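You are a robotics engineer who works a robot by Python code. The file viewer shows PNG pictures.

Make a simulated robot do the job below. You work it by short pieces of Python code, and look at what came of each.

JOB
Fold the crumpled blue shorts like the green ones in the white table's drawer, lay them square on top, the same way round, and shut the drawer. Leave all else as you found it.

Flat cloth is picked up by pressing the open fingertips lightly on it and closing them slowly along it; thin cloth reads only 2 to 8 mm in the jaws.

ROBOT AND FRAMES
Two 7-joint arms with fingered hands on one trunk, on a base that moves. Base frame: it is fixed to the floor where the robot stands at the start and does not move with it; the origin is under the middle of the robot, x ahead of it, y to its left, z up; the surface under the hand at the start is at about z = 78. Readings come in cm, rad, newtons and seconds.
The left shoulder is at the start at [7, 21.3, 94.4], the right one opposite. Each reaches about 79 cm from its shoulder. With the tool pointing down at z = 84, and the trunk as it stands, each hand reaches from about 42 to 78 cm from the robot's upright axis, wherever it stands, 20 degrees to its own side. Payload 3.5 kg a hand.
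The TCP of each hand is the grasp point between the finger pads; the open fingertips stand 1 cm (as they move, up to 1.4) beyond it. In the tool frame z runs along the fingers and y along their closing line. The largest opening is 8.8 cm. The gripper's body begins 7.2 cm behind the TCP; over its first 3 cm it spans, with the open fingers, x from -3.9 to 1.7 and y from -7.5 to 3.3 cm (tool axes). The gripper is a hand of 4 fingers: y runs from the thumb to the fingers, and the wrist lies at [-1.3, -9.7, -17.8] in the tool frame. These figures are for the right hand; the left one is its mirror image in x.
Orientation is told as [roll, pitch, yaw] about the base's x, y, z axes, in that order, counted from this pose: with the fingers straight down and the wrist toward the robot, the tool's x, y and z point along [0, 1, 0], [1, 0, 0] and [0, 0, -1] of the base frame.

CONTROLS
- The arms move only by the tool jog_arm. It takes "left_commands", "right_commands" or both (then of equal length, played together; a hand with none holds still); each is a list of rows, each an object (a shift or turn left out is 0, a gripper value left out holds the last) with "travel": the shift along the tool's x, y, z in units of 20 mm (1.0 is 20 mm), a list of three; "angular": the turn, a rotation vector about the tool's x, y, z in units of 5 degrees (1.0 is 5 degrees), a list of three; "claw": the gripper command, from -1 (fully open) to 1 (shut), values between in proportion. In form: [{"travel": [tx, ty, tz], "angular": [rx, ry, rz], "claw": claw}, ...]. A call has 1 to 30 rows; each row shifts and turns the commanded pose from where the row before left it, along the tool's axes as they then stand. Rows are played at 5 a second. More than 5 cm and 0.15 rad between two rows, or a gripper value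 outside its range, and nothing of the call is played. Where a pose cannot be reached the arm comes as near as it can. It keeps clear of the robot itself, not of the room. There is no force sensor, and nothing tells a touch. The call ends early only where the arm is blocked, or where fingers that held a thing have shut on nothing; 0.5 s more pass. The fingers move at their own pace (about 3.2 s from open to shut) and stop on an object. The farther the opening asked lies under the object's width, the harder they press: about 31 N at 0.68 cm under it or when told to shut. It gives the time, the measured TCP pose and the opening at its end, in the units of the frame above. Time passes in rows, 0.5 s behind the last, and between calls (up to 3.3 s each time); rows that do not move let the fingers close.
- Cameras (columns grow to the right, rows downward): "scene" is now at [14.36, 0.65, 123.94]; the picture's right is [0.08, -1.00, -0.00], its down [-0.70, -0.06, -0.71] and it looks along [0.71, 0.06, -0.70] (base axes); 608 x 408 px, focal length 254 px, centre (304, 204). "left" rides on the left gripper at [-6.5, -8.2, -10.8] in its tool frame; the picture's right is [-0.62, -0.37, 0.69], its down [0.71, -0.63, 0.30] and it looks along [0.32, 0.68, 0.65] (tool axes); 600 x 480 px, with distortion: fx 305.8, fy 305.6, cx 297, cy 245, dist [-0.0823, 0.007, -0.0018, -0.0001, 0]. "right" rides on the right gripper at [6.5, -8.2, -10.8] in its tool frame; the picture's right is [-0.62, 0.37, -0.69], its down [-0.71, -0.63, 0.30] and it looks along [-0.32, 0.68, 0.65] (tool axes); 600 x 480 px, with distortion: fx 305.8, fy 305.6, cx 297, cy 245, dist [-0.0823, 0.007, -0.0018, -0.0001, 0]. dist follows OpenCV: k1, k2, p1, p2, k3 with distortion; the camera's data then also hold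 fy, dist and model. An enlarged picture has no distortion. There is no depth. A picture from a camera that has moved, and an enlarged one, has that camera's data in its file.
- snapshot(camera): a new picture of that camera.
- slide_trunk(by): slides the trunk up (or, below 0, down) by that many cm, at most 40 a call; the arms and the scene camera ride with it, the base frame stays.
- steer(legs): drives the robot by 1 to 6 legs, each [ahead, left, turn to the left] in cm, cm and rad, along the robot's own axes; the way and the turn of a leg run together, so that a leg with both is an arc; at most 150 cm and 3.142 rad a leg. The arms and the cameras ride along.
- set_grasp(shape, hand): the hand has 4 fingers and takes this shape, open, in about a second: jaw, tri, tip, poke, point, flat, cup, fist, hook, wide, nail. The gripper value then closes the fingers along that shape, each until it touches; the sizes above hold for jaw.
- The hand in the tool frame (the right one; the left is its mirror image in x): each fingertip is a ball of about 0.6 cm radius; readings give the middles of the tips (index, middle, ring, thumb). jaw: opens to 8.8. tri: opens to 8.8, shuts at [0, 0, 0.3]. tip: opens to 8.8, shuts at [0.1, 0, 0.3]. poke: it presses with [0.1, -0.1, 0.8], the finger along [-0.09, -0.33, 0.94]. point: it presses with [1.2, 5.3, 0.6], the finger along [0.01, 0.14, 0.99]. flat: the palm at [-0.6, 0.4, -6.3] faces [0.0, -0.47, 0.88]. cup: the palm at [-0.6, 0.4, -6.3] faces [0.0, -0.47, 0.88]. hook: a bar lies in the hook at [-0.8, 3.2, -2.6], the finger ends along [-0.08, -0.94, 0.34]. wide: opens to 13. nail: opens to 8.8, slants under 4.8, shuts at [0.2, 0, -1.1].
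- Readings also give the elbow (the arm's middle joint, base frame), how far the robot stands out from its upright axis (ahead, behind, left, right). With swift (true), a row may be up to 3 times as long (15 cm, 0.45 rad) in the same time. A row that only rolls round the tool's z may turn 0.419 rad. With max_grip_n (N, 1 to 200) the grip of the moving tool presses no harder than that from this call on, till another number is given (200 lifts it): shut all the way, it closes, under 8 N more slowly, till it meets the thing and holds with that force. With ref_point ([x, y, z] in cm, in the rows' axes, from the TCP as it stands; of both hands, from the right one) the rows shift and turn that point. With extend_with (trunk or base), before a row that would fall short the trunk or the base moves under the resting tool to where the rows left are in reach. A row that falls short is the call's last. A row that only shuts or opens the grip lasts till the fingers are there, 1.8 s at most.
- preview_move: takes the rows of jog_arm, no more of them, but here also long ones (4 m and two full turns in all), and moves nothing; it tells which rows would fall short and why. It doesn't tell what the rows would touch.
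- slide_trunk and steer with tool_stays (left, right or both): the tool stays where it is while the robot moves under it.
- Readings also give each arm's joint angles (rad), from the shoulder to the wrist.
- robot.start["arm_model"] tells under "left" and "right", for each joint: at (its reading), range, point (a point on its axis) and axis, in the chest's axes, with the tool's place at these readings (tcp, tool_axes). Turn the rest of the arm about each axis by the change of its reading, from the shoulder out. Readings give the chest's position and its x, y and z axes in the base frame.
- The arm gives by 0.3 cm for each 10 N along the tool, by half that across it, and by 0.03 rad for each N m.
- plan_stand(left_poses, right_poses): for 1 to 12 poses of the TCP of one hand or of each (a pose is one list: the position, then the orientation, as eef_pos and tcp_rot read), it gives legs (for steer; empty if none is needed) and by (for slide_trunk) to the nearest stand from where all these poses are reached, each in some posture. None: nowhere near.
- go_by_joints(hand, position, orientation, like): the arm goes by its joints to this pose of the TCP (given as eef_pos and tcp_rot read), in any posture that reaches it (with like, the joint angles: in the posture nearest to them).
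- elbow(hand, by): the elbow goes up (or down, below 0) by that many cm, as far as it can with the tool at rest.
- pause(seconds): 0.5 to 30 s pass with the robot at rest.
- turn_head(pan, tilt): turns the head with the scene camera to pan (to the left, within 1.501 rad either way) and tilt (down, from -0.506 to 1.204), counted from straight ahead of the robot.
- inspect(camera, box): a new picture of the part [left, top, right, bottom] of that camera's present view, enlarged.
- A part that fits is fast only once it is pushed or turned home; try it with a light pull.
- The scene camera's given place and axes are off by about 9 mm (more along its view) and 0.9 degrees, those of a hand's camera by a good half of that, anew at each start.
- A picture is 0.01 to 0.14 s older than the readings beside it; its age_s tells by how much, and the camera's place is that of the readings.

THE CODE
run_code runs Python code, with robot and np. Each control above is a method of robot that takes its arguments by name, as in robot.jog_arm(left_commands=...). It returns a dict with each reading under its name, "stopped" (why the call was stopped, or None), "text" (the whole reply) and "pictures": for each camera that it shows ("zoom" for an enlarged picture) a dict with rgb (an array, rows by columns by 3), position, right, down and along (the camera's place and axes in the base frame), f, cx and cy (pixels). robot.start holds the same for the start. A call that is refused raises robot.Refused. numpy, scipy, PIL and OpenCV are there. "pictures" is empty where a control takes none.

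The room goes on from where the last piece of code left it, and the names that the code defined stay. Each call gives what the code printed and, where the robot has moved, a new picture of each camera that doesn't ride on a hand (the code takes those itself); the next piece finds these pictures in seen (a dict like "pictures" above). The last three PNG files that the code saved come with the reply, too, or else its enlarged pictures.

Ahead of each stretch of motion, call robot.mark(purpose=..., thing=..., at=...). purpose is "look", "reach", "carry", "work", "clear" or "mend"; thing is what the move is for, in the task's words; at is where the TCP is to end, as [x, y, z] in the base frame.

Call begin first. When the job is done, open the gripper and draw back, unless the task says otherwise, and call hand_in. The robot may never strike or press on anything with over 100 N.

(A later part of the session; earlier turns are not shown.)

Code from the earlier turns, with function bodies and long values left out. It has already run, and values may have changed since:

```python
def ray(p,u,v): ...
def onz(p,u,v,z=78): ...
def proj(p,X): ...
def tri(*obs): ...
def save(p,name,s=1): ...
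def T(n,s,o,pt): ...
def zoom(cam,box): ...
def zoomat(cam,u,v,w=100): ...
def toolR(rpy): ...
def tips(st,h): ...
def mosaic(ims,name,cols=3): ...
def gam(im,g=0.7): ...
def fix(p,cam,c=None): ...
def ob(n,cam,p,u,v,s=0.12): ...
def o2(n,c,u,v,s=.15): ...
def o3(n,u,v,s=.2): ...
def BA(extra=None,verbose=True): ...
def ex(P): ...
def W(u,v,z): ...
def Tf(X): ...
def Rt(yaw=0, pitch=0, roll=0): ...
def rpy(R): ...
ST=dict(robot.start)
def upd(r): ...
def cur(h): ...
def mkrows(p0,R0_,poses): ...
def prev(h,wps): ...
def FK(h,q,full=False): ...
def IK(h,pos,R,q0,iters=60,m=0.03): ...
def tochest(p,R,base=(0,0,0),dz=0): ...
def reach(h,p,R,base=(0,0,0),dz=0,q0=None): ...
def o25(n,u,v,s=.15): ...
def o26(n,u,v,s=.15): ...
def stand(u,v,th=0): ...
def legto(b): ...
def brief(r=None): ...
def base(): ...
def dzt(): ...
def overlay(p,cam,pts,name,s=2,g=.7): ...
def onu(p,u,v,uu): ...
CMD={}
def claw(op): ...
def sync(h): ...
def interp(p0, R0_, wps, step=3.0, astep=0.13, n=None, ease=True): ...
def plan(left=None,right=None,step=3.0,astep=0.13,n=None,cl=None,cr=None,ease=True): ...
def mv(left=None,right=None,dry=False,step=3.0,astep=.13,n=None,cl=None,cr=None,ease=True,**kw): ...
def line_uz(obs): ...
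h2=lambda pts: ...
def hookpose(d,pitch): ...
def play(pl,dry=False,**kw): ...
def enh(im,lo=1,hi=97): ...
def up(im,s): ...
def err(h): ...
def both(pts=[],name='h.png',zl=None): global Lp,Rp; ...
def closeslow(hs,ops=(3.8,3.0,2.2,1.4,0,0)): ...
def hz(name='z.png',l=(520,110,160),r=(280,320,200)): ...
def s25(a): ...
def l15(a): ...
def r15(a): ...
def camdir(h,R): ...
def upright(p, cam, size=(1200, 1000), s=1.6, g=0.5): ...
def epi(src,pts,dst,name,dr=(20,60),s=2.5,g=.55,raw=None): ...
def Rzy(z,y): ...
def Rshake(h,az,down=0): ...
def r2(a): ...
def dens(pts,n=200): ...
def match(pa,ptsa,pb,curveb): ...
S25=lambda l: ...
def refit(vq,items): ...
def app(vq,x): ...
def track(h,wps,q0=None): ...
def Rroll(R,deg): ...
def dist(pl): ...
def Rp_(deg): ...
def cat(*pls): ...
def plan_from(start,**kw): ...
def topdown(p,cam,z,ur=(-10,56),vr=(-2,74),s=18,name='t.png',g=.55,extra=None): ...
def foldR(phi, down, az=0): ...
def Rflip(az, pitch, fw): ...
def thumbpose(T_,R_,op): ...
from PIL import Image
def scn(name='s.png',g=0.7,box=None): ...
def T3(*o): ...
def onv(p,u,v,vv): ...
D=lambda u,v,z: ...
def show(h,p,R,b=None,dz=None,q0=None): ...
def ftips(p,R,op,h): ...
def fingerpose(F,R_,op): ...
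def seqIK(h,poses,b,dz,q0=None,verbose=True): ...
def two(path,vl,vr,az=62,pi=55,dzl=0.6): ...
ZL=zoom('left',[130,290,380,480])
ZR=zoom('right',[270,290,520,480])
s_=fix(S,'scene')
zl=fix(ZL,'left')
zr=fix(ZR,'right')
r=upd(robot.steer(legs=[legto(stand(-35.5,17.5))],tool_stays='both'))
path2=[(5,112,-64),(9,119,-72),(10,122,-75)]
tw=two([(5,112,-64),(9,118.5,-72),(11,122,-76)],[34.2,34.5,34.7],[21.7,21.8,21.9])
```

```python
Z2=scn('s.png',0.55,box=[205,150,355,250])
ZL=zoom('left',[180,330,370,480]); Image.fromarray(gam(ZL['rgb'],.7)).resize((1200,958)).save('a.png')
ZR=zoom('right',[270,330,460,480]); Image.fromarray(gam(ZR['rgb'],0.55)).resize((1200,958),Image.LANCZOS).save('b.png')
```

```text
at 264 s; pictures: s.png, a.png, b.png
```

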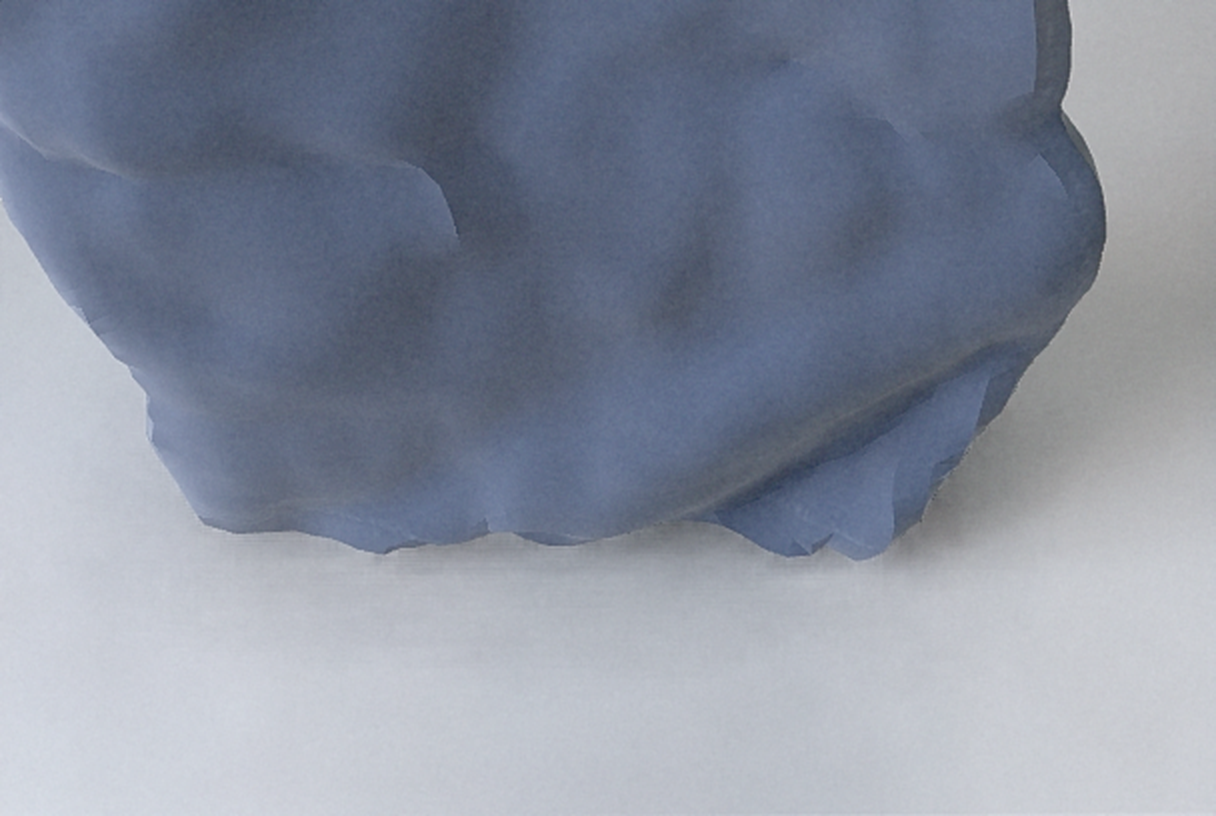

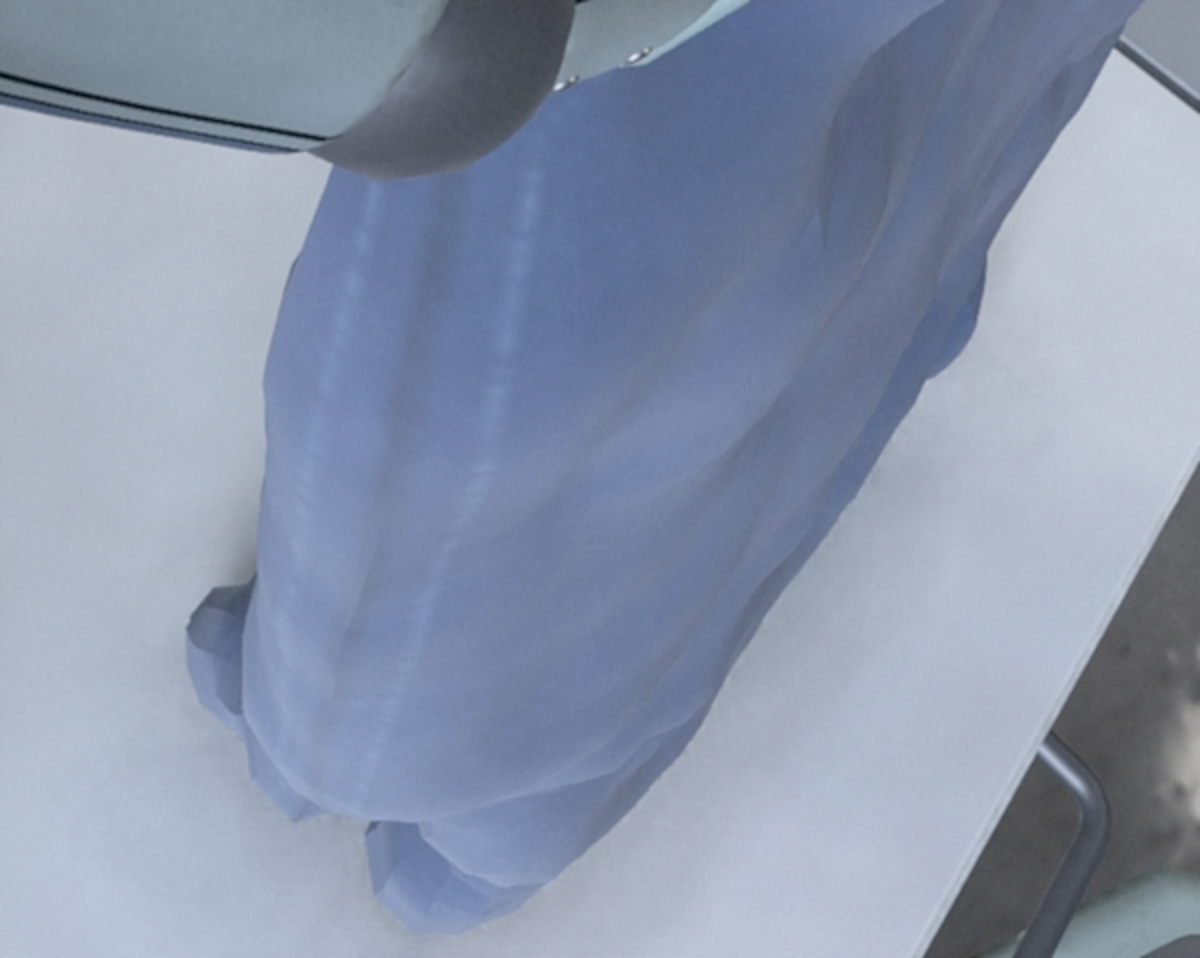

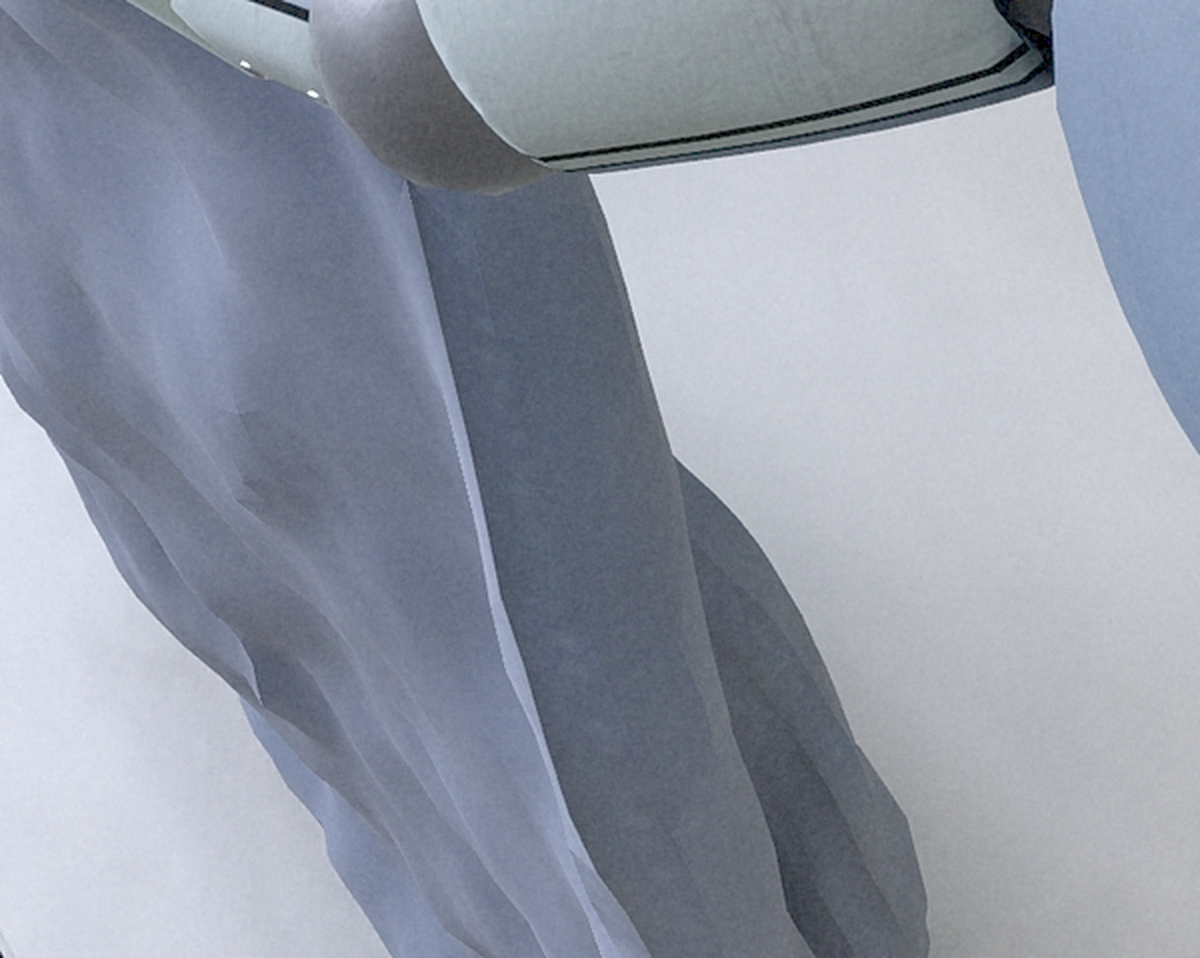

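```python
z2=fix(Z2,'scene');zl=fix(ZL,'left')
print(T3((z2,200,518),(zl,420,930)), Tf(onz(z2,385/2,553/2,78)),Tf(onz(z2,860/2,560/2,78)),Tf(onz(zl,190/2,650/2,79)),Tf(onz(zl,298/2,820/2,79)))
pathA=[(15,124.5,-73),(20,124.8,-68),(23.5,124,-64)]
pathB=[(20,121,-62),(15,117.5,-60),(9,113,-60),(3,108.5,-62),(-2.5,105,-66)]
tw=two(pathA+pathB,34.7,21.9)
print(mv(**tw,dry=True))
for h,sg,v in(('left',-1,34.7),('right',1,21.9)):
    seqIK(h,[(W(u,v,z),Rflip(sg*62,55,f)) for u,z,f in pathA+pathB],base(),dzt())
```

```text
(array([ 9.6, 34.7, 77.7]), array([0.08, 0.08])) [ 8.18 29.06 78.  ] [ 7.96 15.04 78.  ] [18.37 34.76 79.  ] [13.49 35.33 79.  ]
every row is in reach
left [ 15.  35. 124.] [ 2.48  0.7   1.02  1.03  0.41 -1.38 -0.18] 0.0
left [ 20.  35. 125.] [ 2.34  0.53  1.02  0.67  0.29 -1.5  -0.21] 0.0
left [ 23.  35. 124.] [ 2.14  0.33  1.05  0.2   0.   -1.68 -0.06] 0.1
left [ 20.  35. 121.] [ 2.37  0.68  0.9   0.98 -0.09 -1.28 -0.05] 0.0
left [ 15.  35. 118.] [ 2.58  0.86  0.72  1.41 -0.08 -1.08 -0.12] 0.0
left [  9.  35. 113.] [ 2.83  1.04  0.52  1.78  0.02 -0.92 -0.23] 0.0
left [  3.  35. 108.] [ 2.92  1.33  0.63  2.06  0.44 -0.82 -0.4 ] 0.0
left [ -2.  35. 105.] [ 2.93  1.59  0.78  2.27  0.75 -0.78 -0.42] 0.0
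right [ 15.  22. 124.] [ 2.2   0.3   1.77  0.92  1.06 -0.81 -0.45] 0.0
right [ 20.  22. 125.] [ 2.25  0.1   1.46  0.52  0.9  -1.09 -0.54] 0.0
right [ 23.  22. 124.] [ 2.2  -0.01  1.25  0.3   0.58 -1.26 -0.39] 0.0
right [ 20.  22. 121.] [ 2.07  0.21  1.94  0.72  1.19 -0.63 -0.87] 0.0
right [ 15.  22. 118.] [ 1.81  0.39  2.27  1.31  1.23 -0.29 -0.69] 0.0
right [  9.  22. 113.] [ 1.61  0.5   2.39  1.76  1.21 -0.15 -0.46] 0.0
right [  3.  22. 108.] [ 1.47  0.57  2.46  2.1   1.2  -0.06 -0.25] 0.0
right [ -3.  22. 105.] [ 1.38  0.61  2.49  2.36  1.2  -0.02 -0.03] 0.0
at 264 s; pictures: scene
```

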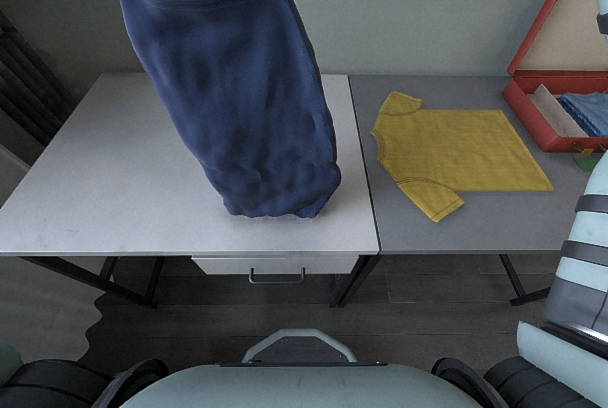

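```python
twA=two([(13.5,124,-74),(17.5,124.6,-70),(20.7,123.8,-66),(21,122,-65)],34.7,21.9)
pA=plan(**twA,step=2.0)
play(pA); 
twB=two([(17,121.2,-62),(11,119.3,-58),(5,115,-58),(0,110.3,-60),(-4.5,106,-64)],34.6,21.9)
print(mv(**twB,dry=True))
mv(**twB,step=2.5); brief()
both(); S=scn(box=[100,60,500,330])
```

```text
every row is in reach
left [ -4.58  34.51 106.66] rot [-52.9  -6.5 -30.6] open 0.4 q [ 2.71  1.64  1.14  2.35  0.78 -0.79 -0.34]
right [ -4.51  21.95 105.93] rot [53.  -7.1 30.5] open 0.57 q [ 1.75  0.83  2.1   2.47  0.83 -0.02  0.11]
base [-34.99  17.41] -0.2 chest z 104.08 t 269.6 stopped None
at 270 s; pictures: scene, h.png, s.png
```

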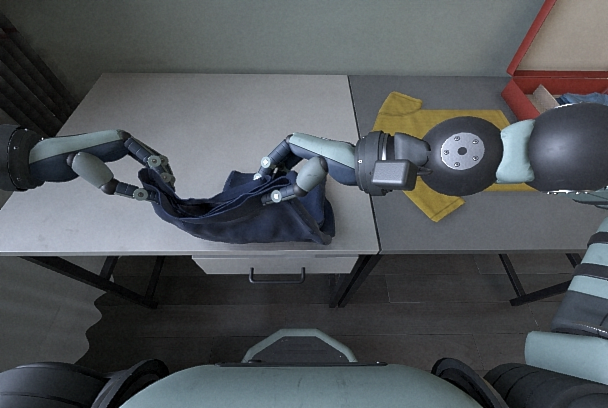

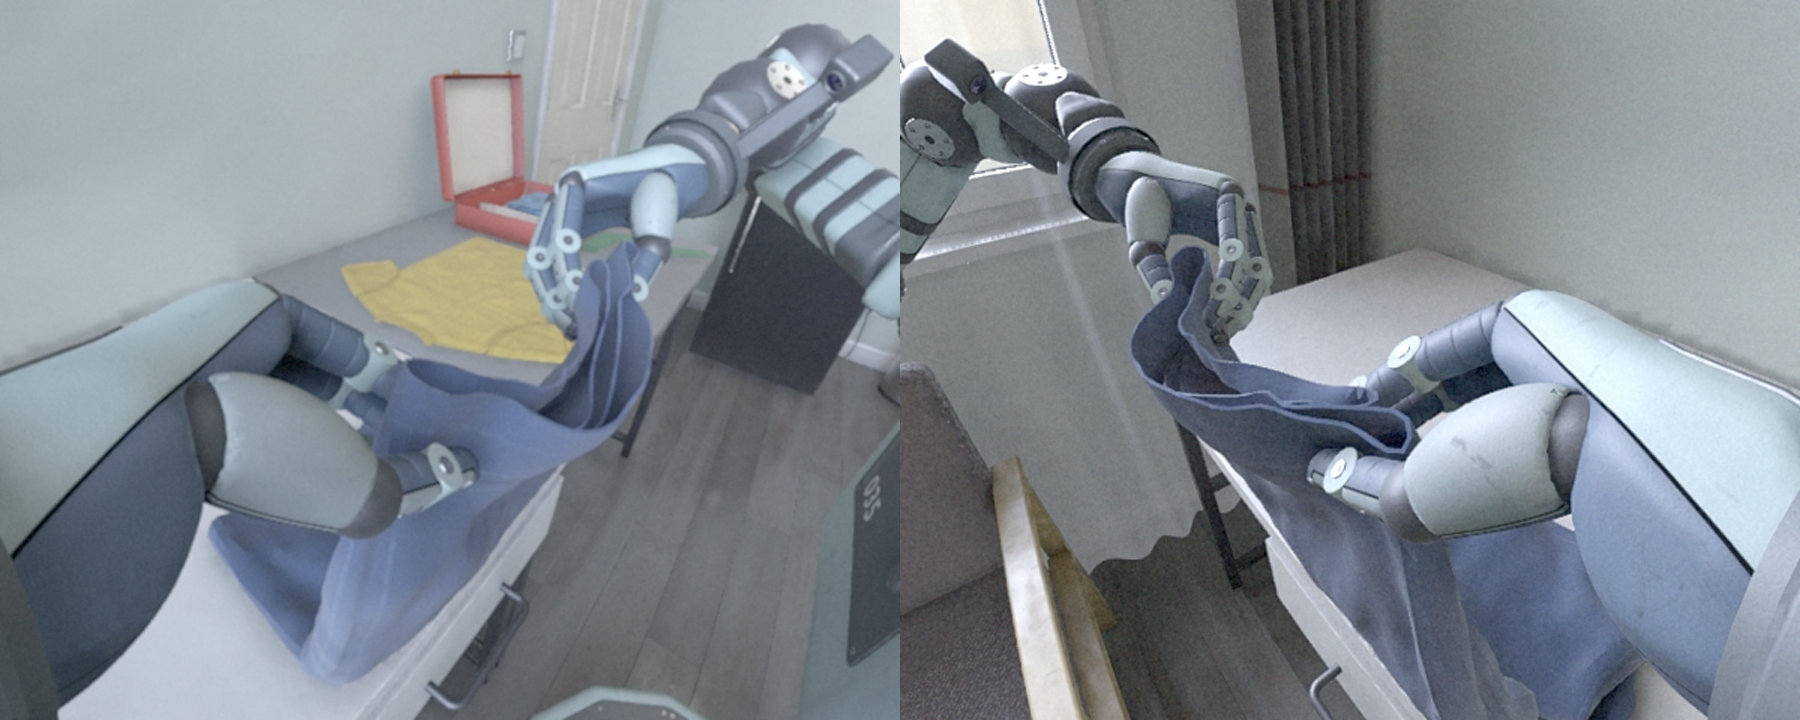

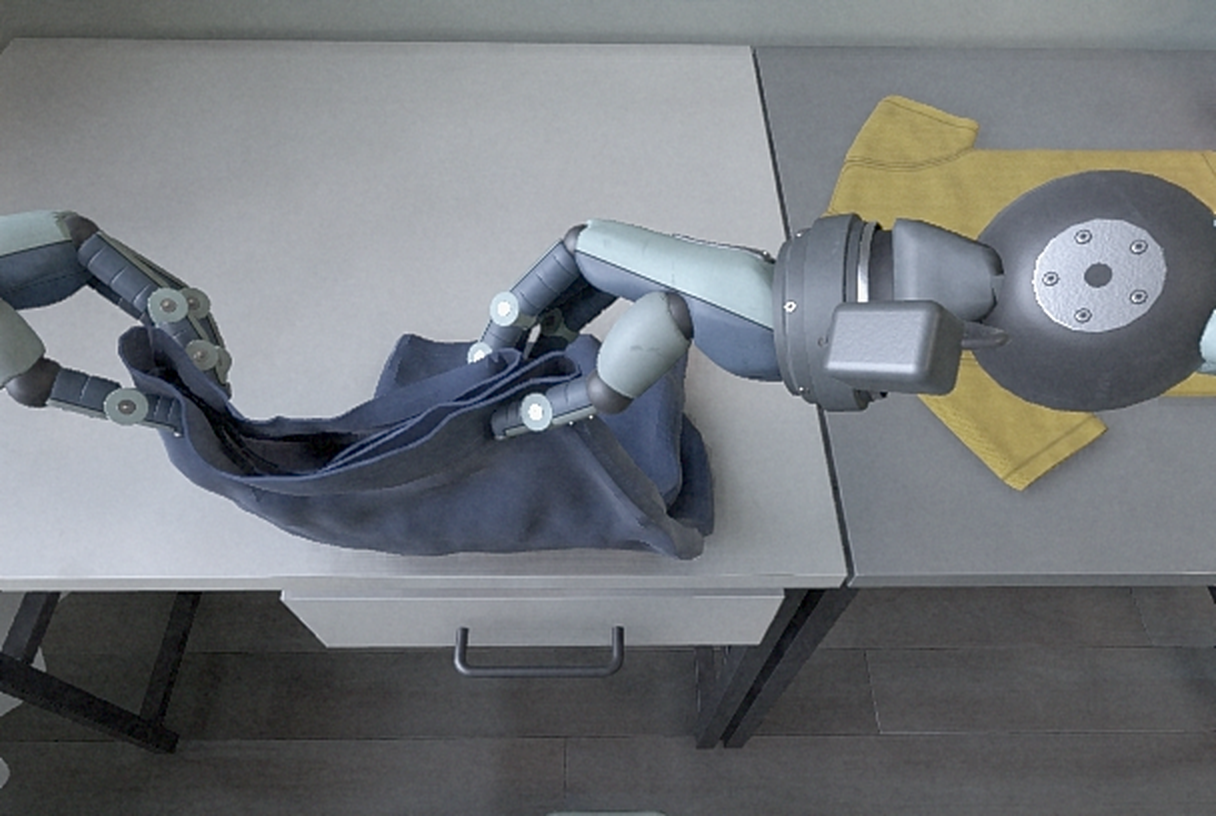

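```python
Z2=scn('s.png',0.55,box=[190,150,350,260])
ZL=zoom('left',[110,310,380,480]); Image.fromarray(gam(ZL['rgb'],.7)).resize((1200,958)).save('a.png')
ZR=zoom('right',[270,310,510,480]); Image.fromarray(gam(ZR['rgb'],0.55)).resize((1200,958),Image.LANCZOS).save('b.png')
```

```text
at 270 s; pictures: s.png, a.png, b.png
```

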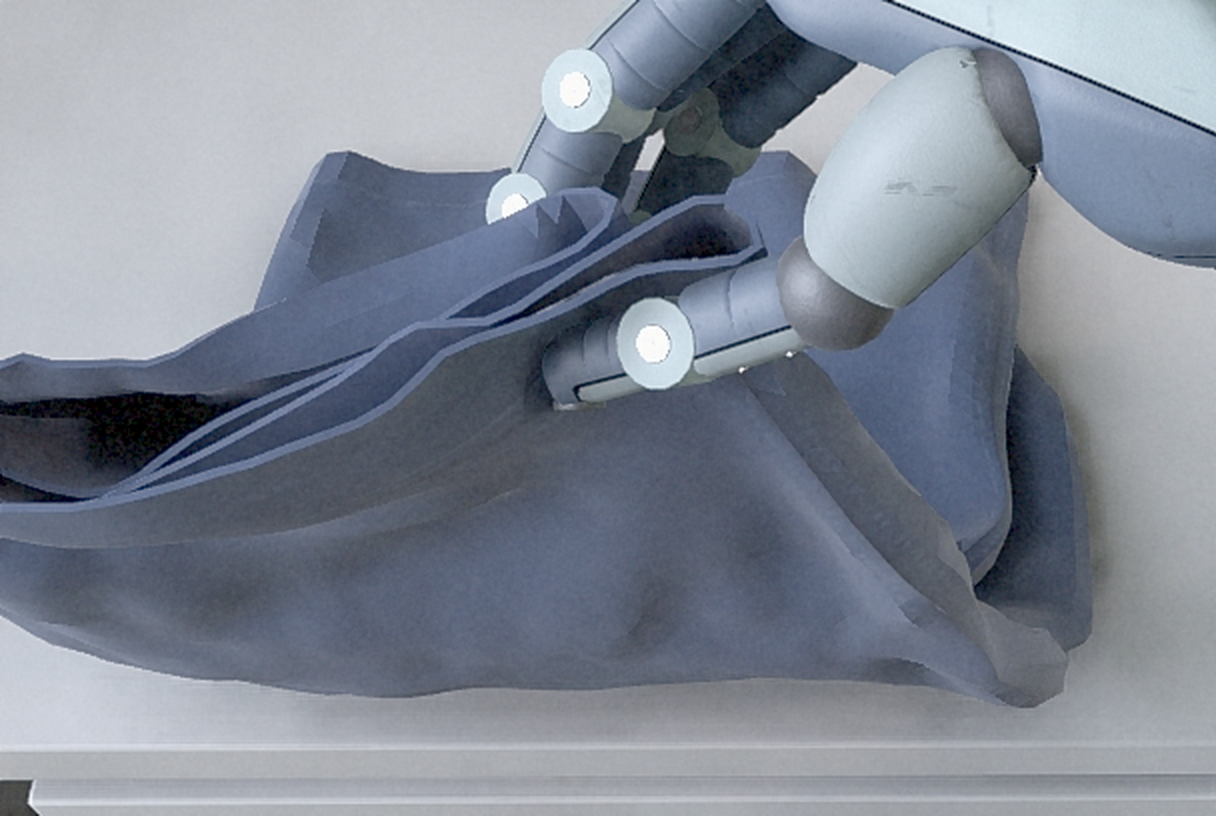

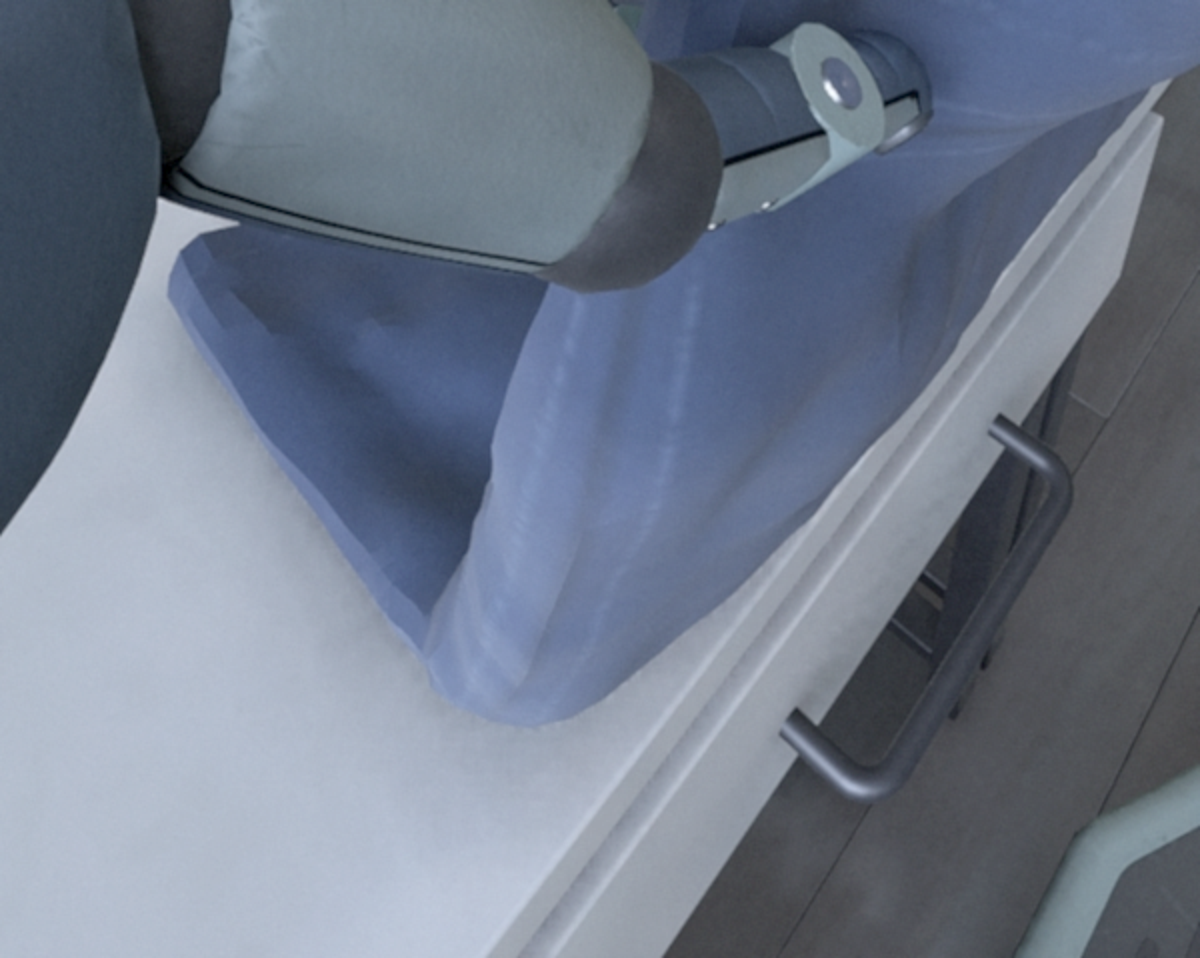

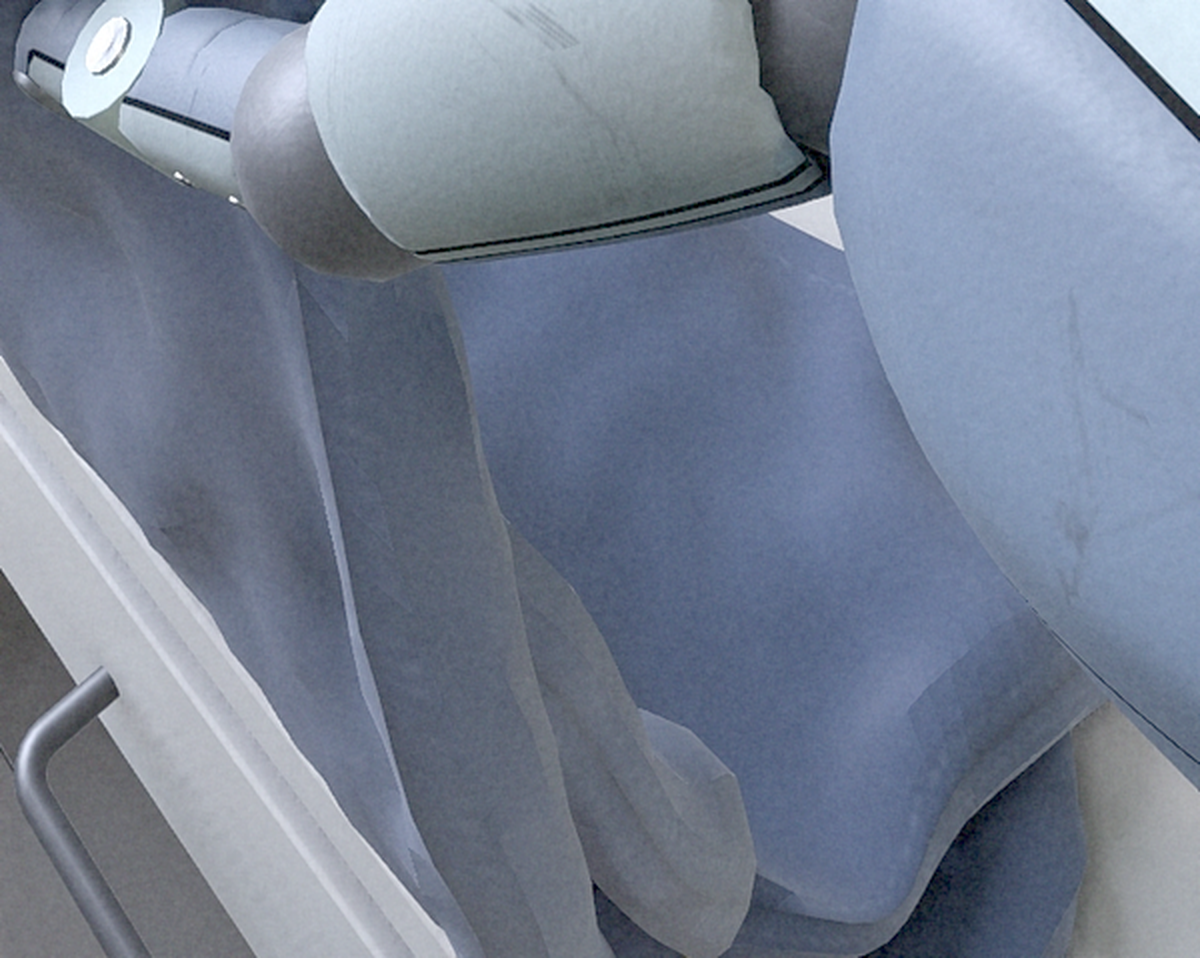

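```python
z2=fix(Z2,'scene');zl=fix(ZL,'left');zr=fix(ZR,'right')
print('inner hem corner',T3((z2,335,153),(zl,190,245)))
print('bend L',T3((z2,170,675),(zl,530,725)))
for nm,px,z in[('hem mid',(450,172),80),('hem',(780,152),80),('outer',(1030,170),80),('lower leg R',(1088,640),79),('lower leg R2',(1060,400),79),('bend R',(1030,705),83),('bend mid',(400,695),81),('bend mid2',(780,680),82)]:
    print(nm,Tf(onz(z2,px[0]/2,px[1]/2,z)).round(1))
print('top R',T3((z2,1008,510),(zr,890,915)))
print(Tf(onz(zl,787/2,722/2,69.2)),Tf(onz(zr,112/2,682/2,68.6)))
```

```text
inner hem corner (array([21.4, 35.2, 80.1]), array([0.21, 0.21]))
bend L (array([ 1.8, 37.2, 79.6]), array([0.39, 0.39]))
hem mid [20.3 31.  80. ]
hem [21.3 19.5 80. ]
outer [20.5 10.7 80. ]
lower leg R [ 2.8  9.8 79. ]
lower leg R2 [11.5 10.1 79. ]
bend R [-1.1 12.2 83. ]
bend mid [ 0.1 30.  81. ]
bend mid2 [ 0.1 19.1 82. ]
top R (array([ 7.7, 12.1, 78.6]), array([0.05, 0.05]))
[-0.7  30.25 69.2 ] [-0.65 29.48 68.6 ]
at 270 s; pictures: none, as the robot has not moved
```

```python
r=upd(robot.steer(legs=[[-3.6,0,0]])); sync('left'); sync('right'); brief()
S=scn(box=[190,130,350,260])
ZL=zoom('left',[110,310,380,480]); Image.fromarray(gam(ZL['rgb'],.7)).resize((1200,958)).save('a.png')
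pathC=[(-4,103,-72),(1,101,-82),(7,98.5,-92),(13,94,-103),(18,89,-112),(21,85.5,-118)]
twC=two(pathC,34.4,21.7)
print(mv(**twC,dry=True))
for h,sg,v in(('left',-1,34.4),('right',1,21.7)):
    seqIK(h,[(W(u,v,z),Rflip(sg*62,55,f)) for u,z,f in pathC],base(),dzt())
```

```text
left [ -8.29  34.45 106.64] rot [-52.8  -6.7 -30.7] open 0.4 q [ 2.71  1.65  1.14  2.35  0.78 -0.79 -0.34]
right [ -8.27  21.93 106.04] rot [53.  -6.9 30.4] open 0.57 q [ 1.75  0.83  2.1   2.47  0.83 -0.03  0.11]
base [-38.46  17.6 ] -0.1 chest z 104.06 t 271.5 stopped None
left hand would fall short: row 13, 14 (row 13: the arm is stretched; short by 0.4 cm and 0.0 rad; no clear posture reaches the last pose from here; it does with the base 10.0 cm ahead and 0.0 to the left; it does with the tool turned by [0.332, -0.401, 0.052] rad about the base axes; with extend_with the robot looks for a place from which the rows are in reach)
right hand would fall short: row 14 (row 14: the arm is stretched; short by 1.0 cm and 0.017 rad; the last pose is in reach with the trunk moved by -5.0 cm; with extend_with the robot looks for a place from which the rows are in reach)
left [ -4.  34. 103.] [ 2.57  1.5   0.98  2.2   0.66 -0.77 -0.41] 0.0
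left [  1.  34. 101.] [ 2.42  1.28  0.89  1.98  0.49 -0.86 -0.34] 0.0
left [ 7. 34. 98.] [ 2.2   1.05  0.87  1.68  0.31 -1.01 -0.23] 0.0
left [13. 34. 94.] [ 1.92  0.82  0.93  1.27  0.2  -1.22 -0.11] 0.0
left [18. 34. 89.] [ 1.63  0.55  1.    0.72  0.14 -1.5  -0.03] 0.0
left [21. 34. 86.] [ 1.37  0.24  1.07  0.06  0.   -1.82  0.14] 1.9
right [ -4.  22. 103.] [ 1.61  0.82  2.02  2.29  0.79 -0.1  -0.05] 0.0
right [  1.  22. 101.] [ 1.56  0.76  1.96  2.05  0.8  -0.25 -0.12] 0.0
right [ 7. 22. 98.] [ 1.53  0.64  1.88  1.71  0.83 -0.44 -0.21] 0.0
right [13. 22. 94.] [ 1.53  0.46  1.75  1.25  0.87 -0.68 -0.34] 0.0
right [18. 22. 89.] [ 1.55  0.15  1.43  0.61  0.83 -1.11 -0.42] 0.0
right [21. 22. 86.] [ 1.41 -0.03  1.1   0.2  -0.   -1.44  0.31] 0.8
at 272 s; pictures: scene, s.png, a.png
```

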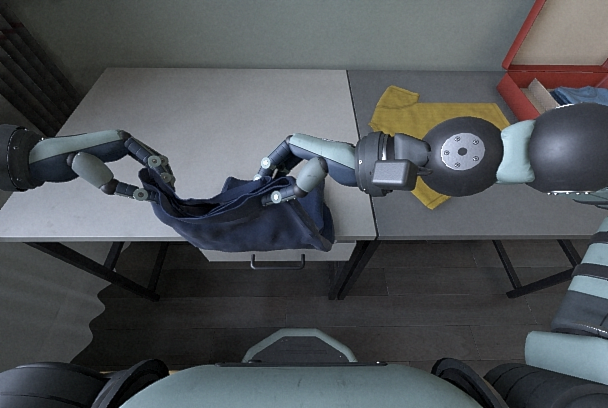

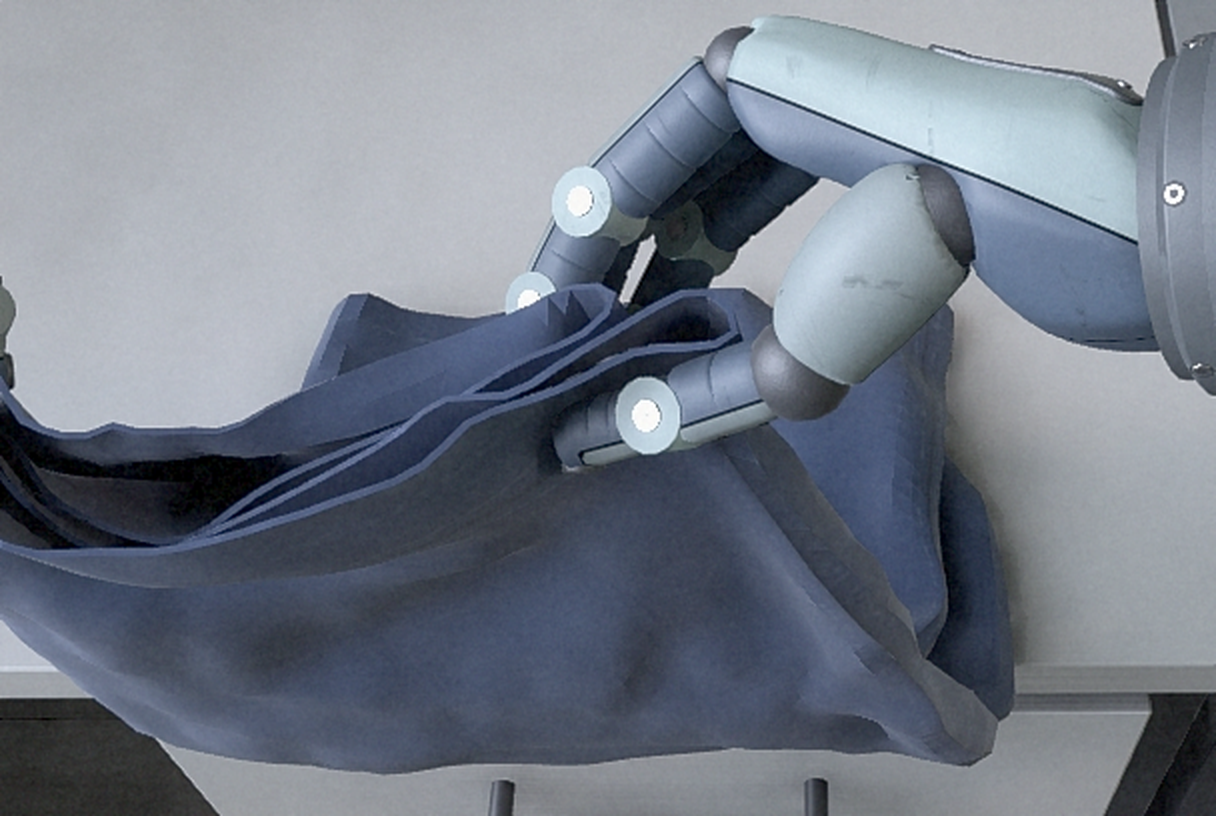

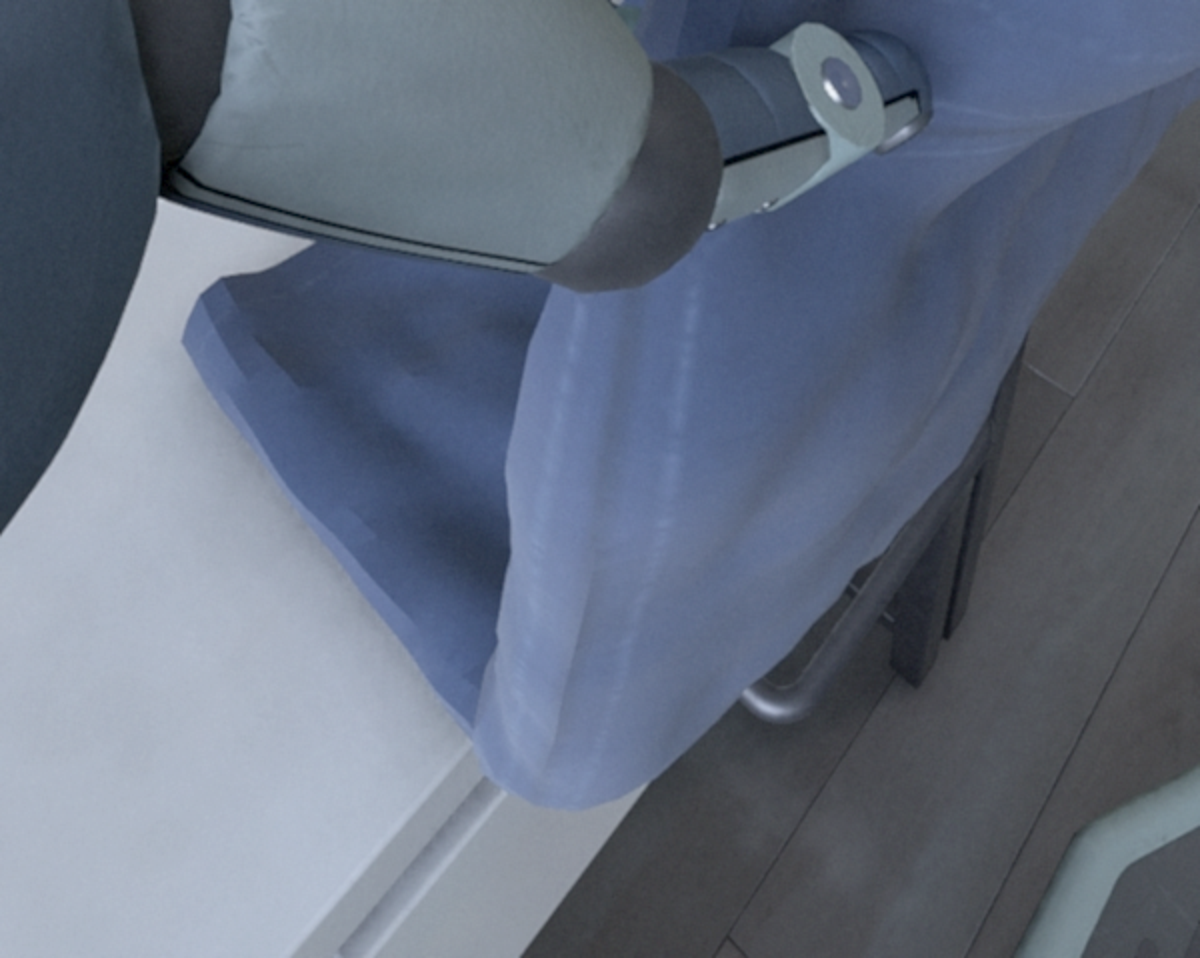

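```python
z2=fix(S,'scene');zl=fix(ZL,'left')
print('inner hem corner',T3((z2,355,295),(zl,215,285)))
print('bend L',T3((z2,170,742),(zl,575,806)))
print(Tf(onz(z2,745/2,290/2,80)),Tf(onz(z2,945/2,308/2,80)))
for az,pi,fw,u,z in[(62,55,-110,20,85.5),(62,55,-105,20.5,85),(55,55,-115,20,85.5),(55,65,-115,20,85.5),(50,55,-110,20,85.5),(70,55,-115,20,85.5),(75,50,-120,20,85.5),(62,45,-110,20,85.5),(62,65,-120,20,85.5)]:
    print(az,pi,fw)
    for h,sg,v in(('left',-1,34.4),('right',1,21.7)):
        show(h,W(u,v,z),Rflip(sg*az,pi,fw),q0={'left':[1.63,.55,1,.72,.14,-1.5,0],'right':[1.55,.15,1.43,.61,.83,-1.11,-.42]}[h])
```

```text
inner hem corner (array([15.3, 35.5, 80.6]), array([0.22, 0.22]))
bend L (array([-4.6, 38. , 82.4]), array([0.34, 0.34]))
[15.81 19.77 80.  ] [14.9 11.6 80. ]
62 55 -110
left [20.  34.4 85.5] q [ 1.42  0.32  1.05  0.2   0.   -1.71  0.02] e 0.18 wrist [25.  52.8 92.5] cam [23.6 43.3 97. ] y [ 0.68 -0.51 -0.53]
right [20.  21.7 85.5] q [ 1.48  0.    1.22  0.31  0.53 -1.31 -0.27] e 0.04 wrist [25.   3.3 92.5] cam [23.6 12.8 97. ] y [ 0.68  0.51 -0.53]
62 55 -105
left [20.5 34.4 85. ] q [ 1.42  0.32  1.06  0.2   0.   -1.67 -0.06] e 0.1 wrist [24.8 52.8 92.4] cam [23.1 43.3 96.8] y [ 0.72 -0.51 -0.47]
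right [20.5 21.7 85. ] q [ 1.48  0.02  1.25  0.34  0.54 -1.25 -0.36] e 0.03 wrist [24.8  3.3 92.4] cam [23.1 12.8 96.8] y [ 0.72  0.51 -0.47]
55 55 -115
left [20.  34.4 85.5] q [ 1.46  0.3   0.93  0.2   0.   -1.74  0.1 ] e 0.86 wrist [26.5 51.6 94.1] cam [25.1 41.8 97.6] y [ 0.6  -0.47 -0.64]
right [20.  21.7 85.5] q [ 1.45 -0.06  0.98  0.2  -0.   -1.47  0.3 ] e 0.31 wrist [26.5  4.5 94.1] cam [25.1 14.3 97.6] y [ 0.6   0.47 -0.64]
55 65 -115
left [20.  34.4 85.5] q [ 1.66  0.5   0.87  0.72  0.14 -1.35 -0.02] e 0.02 wrist [23.3 51.7 95.6] cam [22.9 41.5 98.4] y [ 0.72 -0.35 -0.6 ]
right [20.  21.7 85.5] q [ 1.57  0.09  1.35  0.55  0.83 -0.99 -0.39] e 0.02 wrist [23.3  4.4 95.6] cam [22.9 14.6 98.4] y [ 0.72  0.35 -0.6 ]
50 55 -110
left [20.  34.4 85.5] q [ 1.5   0.27  0.84  0.2   0.   -1.71  0.03] e 0.31 wrist [26.2 50.7 96. ] cam [24.2 40.6 98.5] y [ 0.64 -0.44 -0.63]
right [20.  21.7 85.5] q [ 1.5  -0.09  0.91  0.2   0.12 -1.45  0.15] e 0.05 wrist [26.2  5.4 96. ] cam [24.2 15.5 98.5] y [ 0.64  0.44 -0.63]
70 55 -115
left [20.  34.4 85.5] q [ 1.36  0.34  1.2   0.2   0.   -1.72  0.09] e 0.44 wrist [24.4 53.8 89.7] cam [24.1 44.9 95.5] y [ 0.66 -0.54 -0.52]
right [20.  21.7 85.5] q [ 1.41  0.03  1.35  0.31  0.53 -1.32 -0.25] e 0.04 wrist [24.4  2.3 89.7] cam [24.1 11.2 95.5] y [ 0.66  0.54 -0.52]
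75 50 -120
left [20.  34.4 85.5] q [ 1.28  0.26  1.32  0.06  0.   -1.88  0.16] e 1.94 wrist [25.4 53.9 86.9] cam [25.5 45.8 93.6] y [ 0.58 -0.62 -0.53]
right [20.  21.7 85.5] q [ 1.3  -0.    1.33  0.2  -0.   -1.47  0.25] e 0.55 wrist [25.4  2.2 86.9] cam [25.5 10.3 93.6] y [ 0.58  0.62 -0.53]
62 45 -110
left [20.  34.4 85.5] q [ 1.37  0.25  1.09  0.06 -0.   -1.89  0.02] e 3.13 wrist [28.1 52.2 91. ] cam [25.8 43.2 96.2] y [ 0.55 -0.62 -0.55]
right [20.  21.7 85.5] q [ 1.36 -0.12  1.12  0.06 -0.   -1.62  0.18] e 2.05 wrist [28.1  3.9 91. ] cam [25.8 12.9 96.2] y [ 0.55  0.62 -0.55]
62 65 -120
left [20.  34.4 85.5] q [ 1.58  0.52  1.    0.67  0.16 -1.4   0.03] e 0.01 wrist [23.1 52.9 93.4] cam [23.5 43.1 97.3] y [ 0.69 -0.37 -0.62]
right [20.  21.7 85.5] q [ 1.5   0.12  1.46  0.54  0.83 -1.   -0.36] e 0.0 wrist [23.1  3.2 93.4] cam [23.5 13.  97.3] y [ 0.69  0.37 -0.62]
at 272 s; pictures: none, as the robot has not moved
```

```python
pathC=[(-4,104.6,-72,56),(2,102.6,-82,58),(8,99.6,-92,60),(13.3,95,-103,62),(17,89.7,-113,64),(18.8,85.2,-121,66)]
L=[(W(u,34.6,z+0.6),Rflip(-62,p,f)) for u,z,f,p in pathC]; Rr_=[(W(u,21.6,z),Rflip(62,p,f)) for u,z,f,p in pathC]
print(mv(left=L,right=Rr_,dry=True))
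robot.mark(purpose='work',thing='blue shorts: fold the waist half over the legs',at=list(map(float,L[-1][0])))
mv(left=L,right=Rr_,step=2.3); brief()
both(); S=scn(box=[170,110,380,280])
```

```text
every row is in reach
left [18.99 34.57 85.71] rot [-78.3  39.3 -27.6] open 0.4 q [ 1.65  0.63  0.99  0.88  0.22 -1.28  0.  ]
right [18.91 21.66 85.07] rot [78.3 39.3 27.8] open 0.53 q [ 1.47  0.27  1.55  0.83  0.81 -0.82 -0.28]
base [-38.47  17.6 ] -0.2 chest z 104.12 t 276.2 stopped None
at 277 s; pictures: scene, h.png, s.png
```

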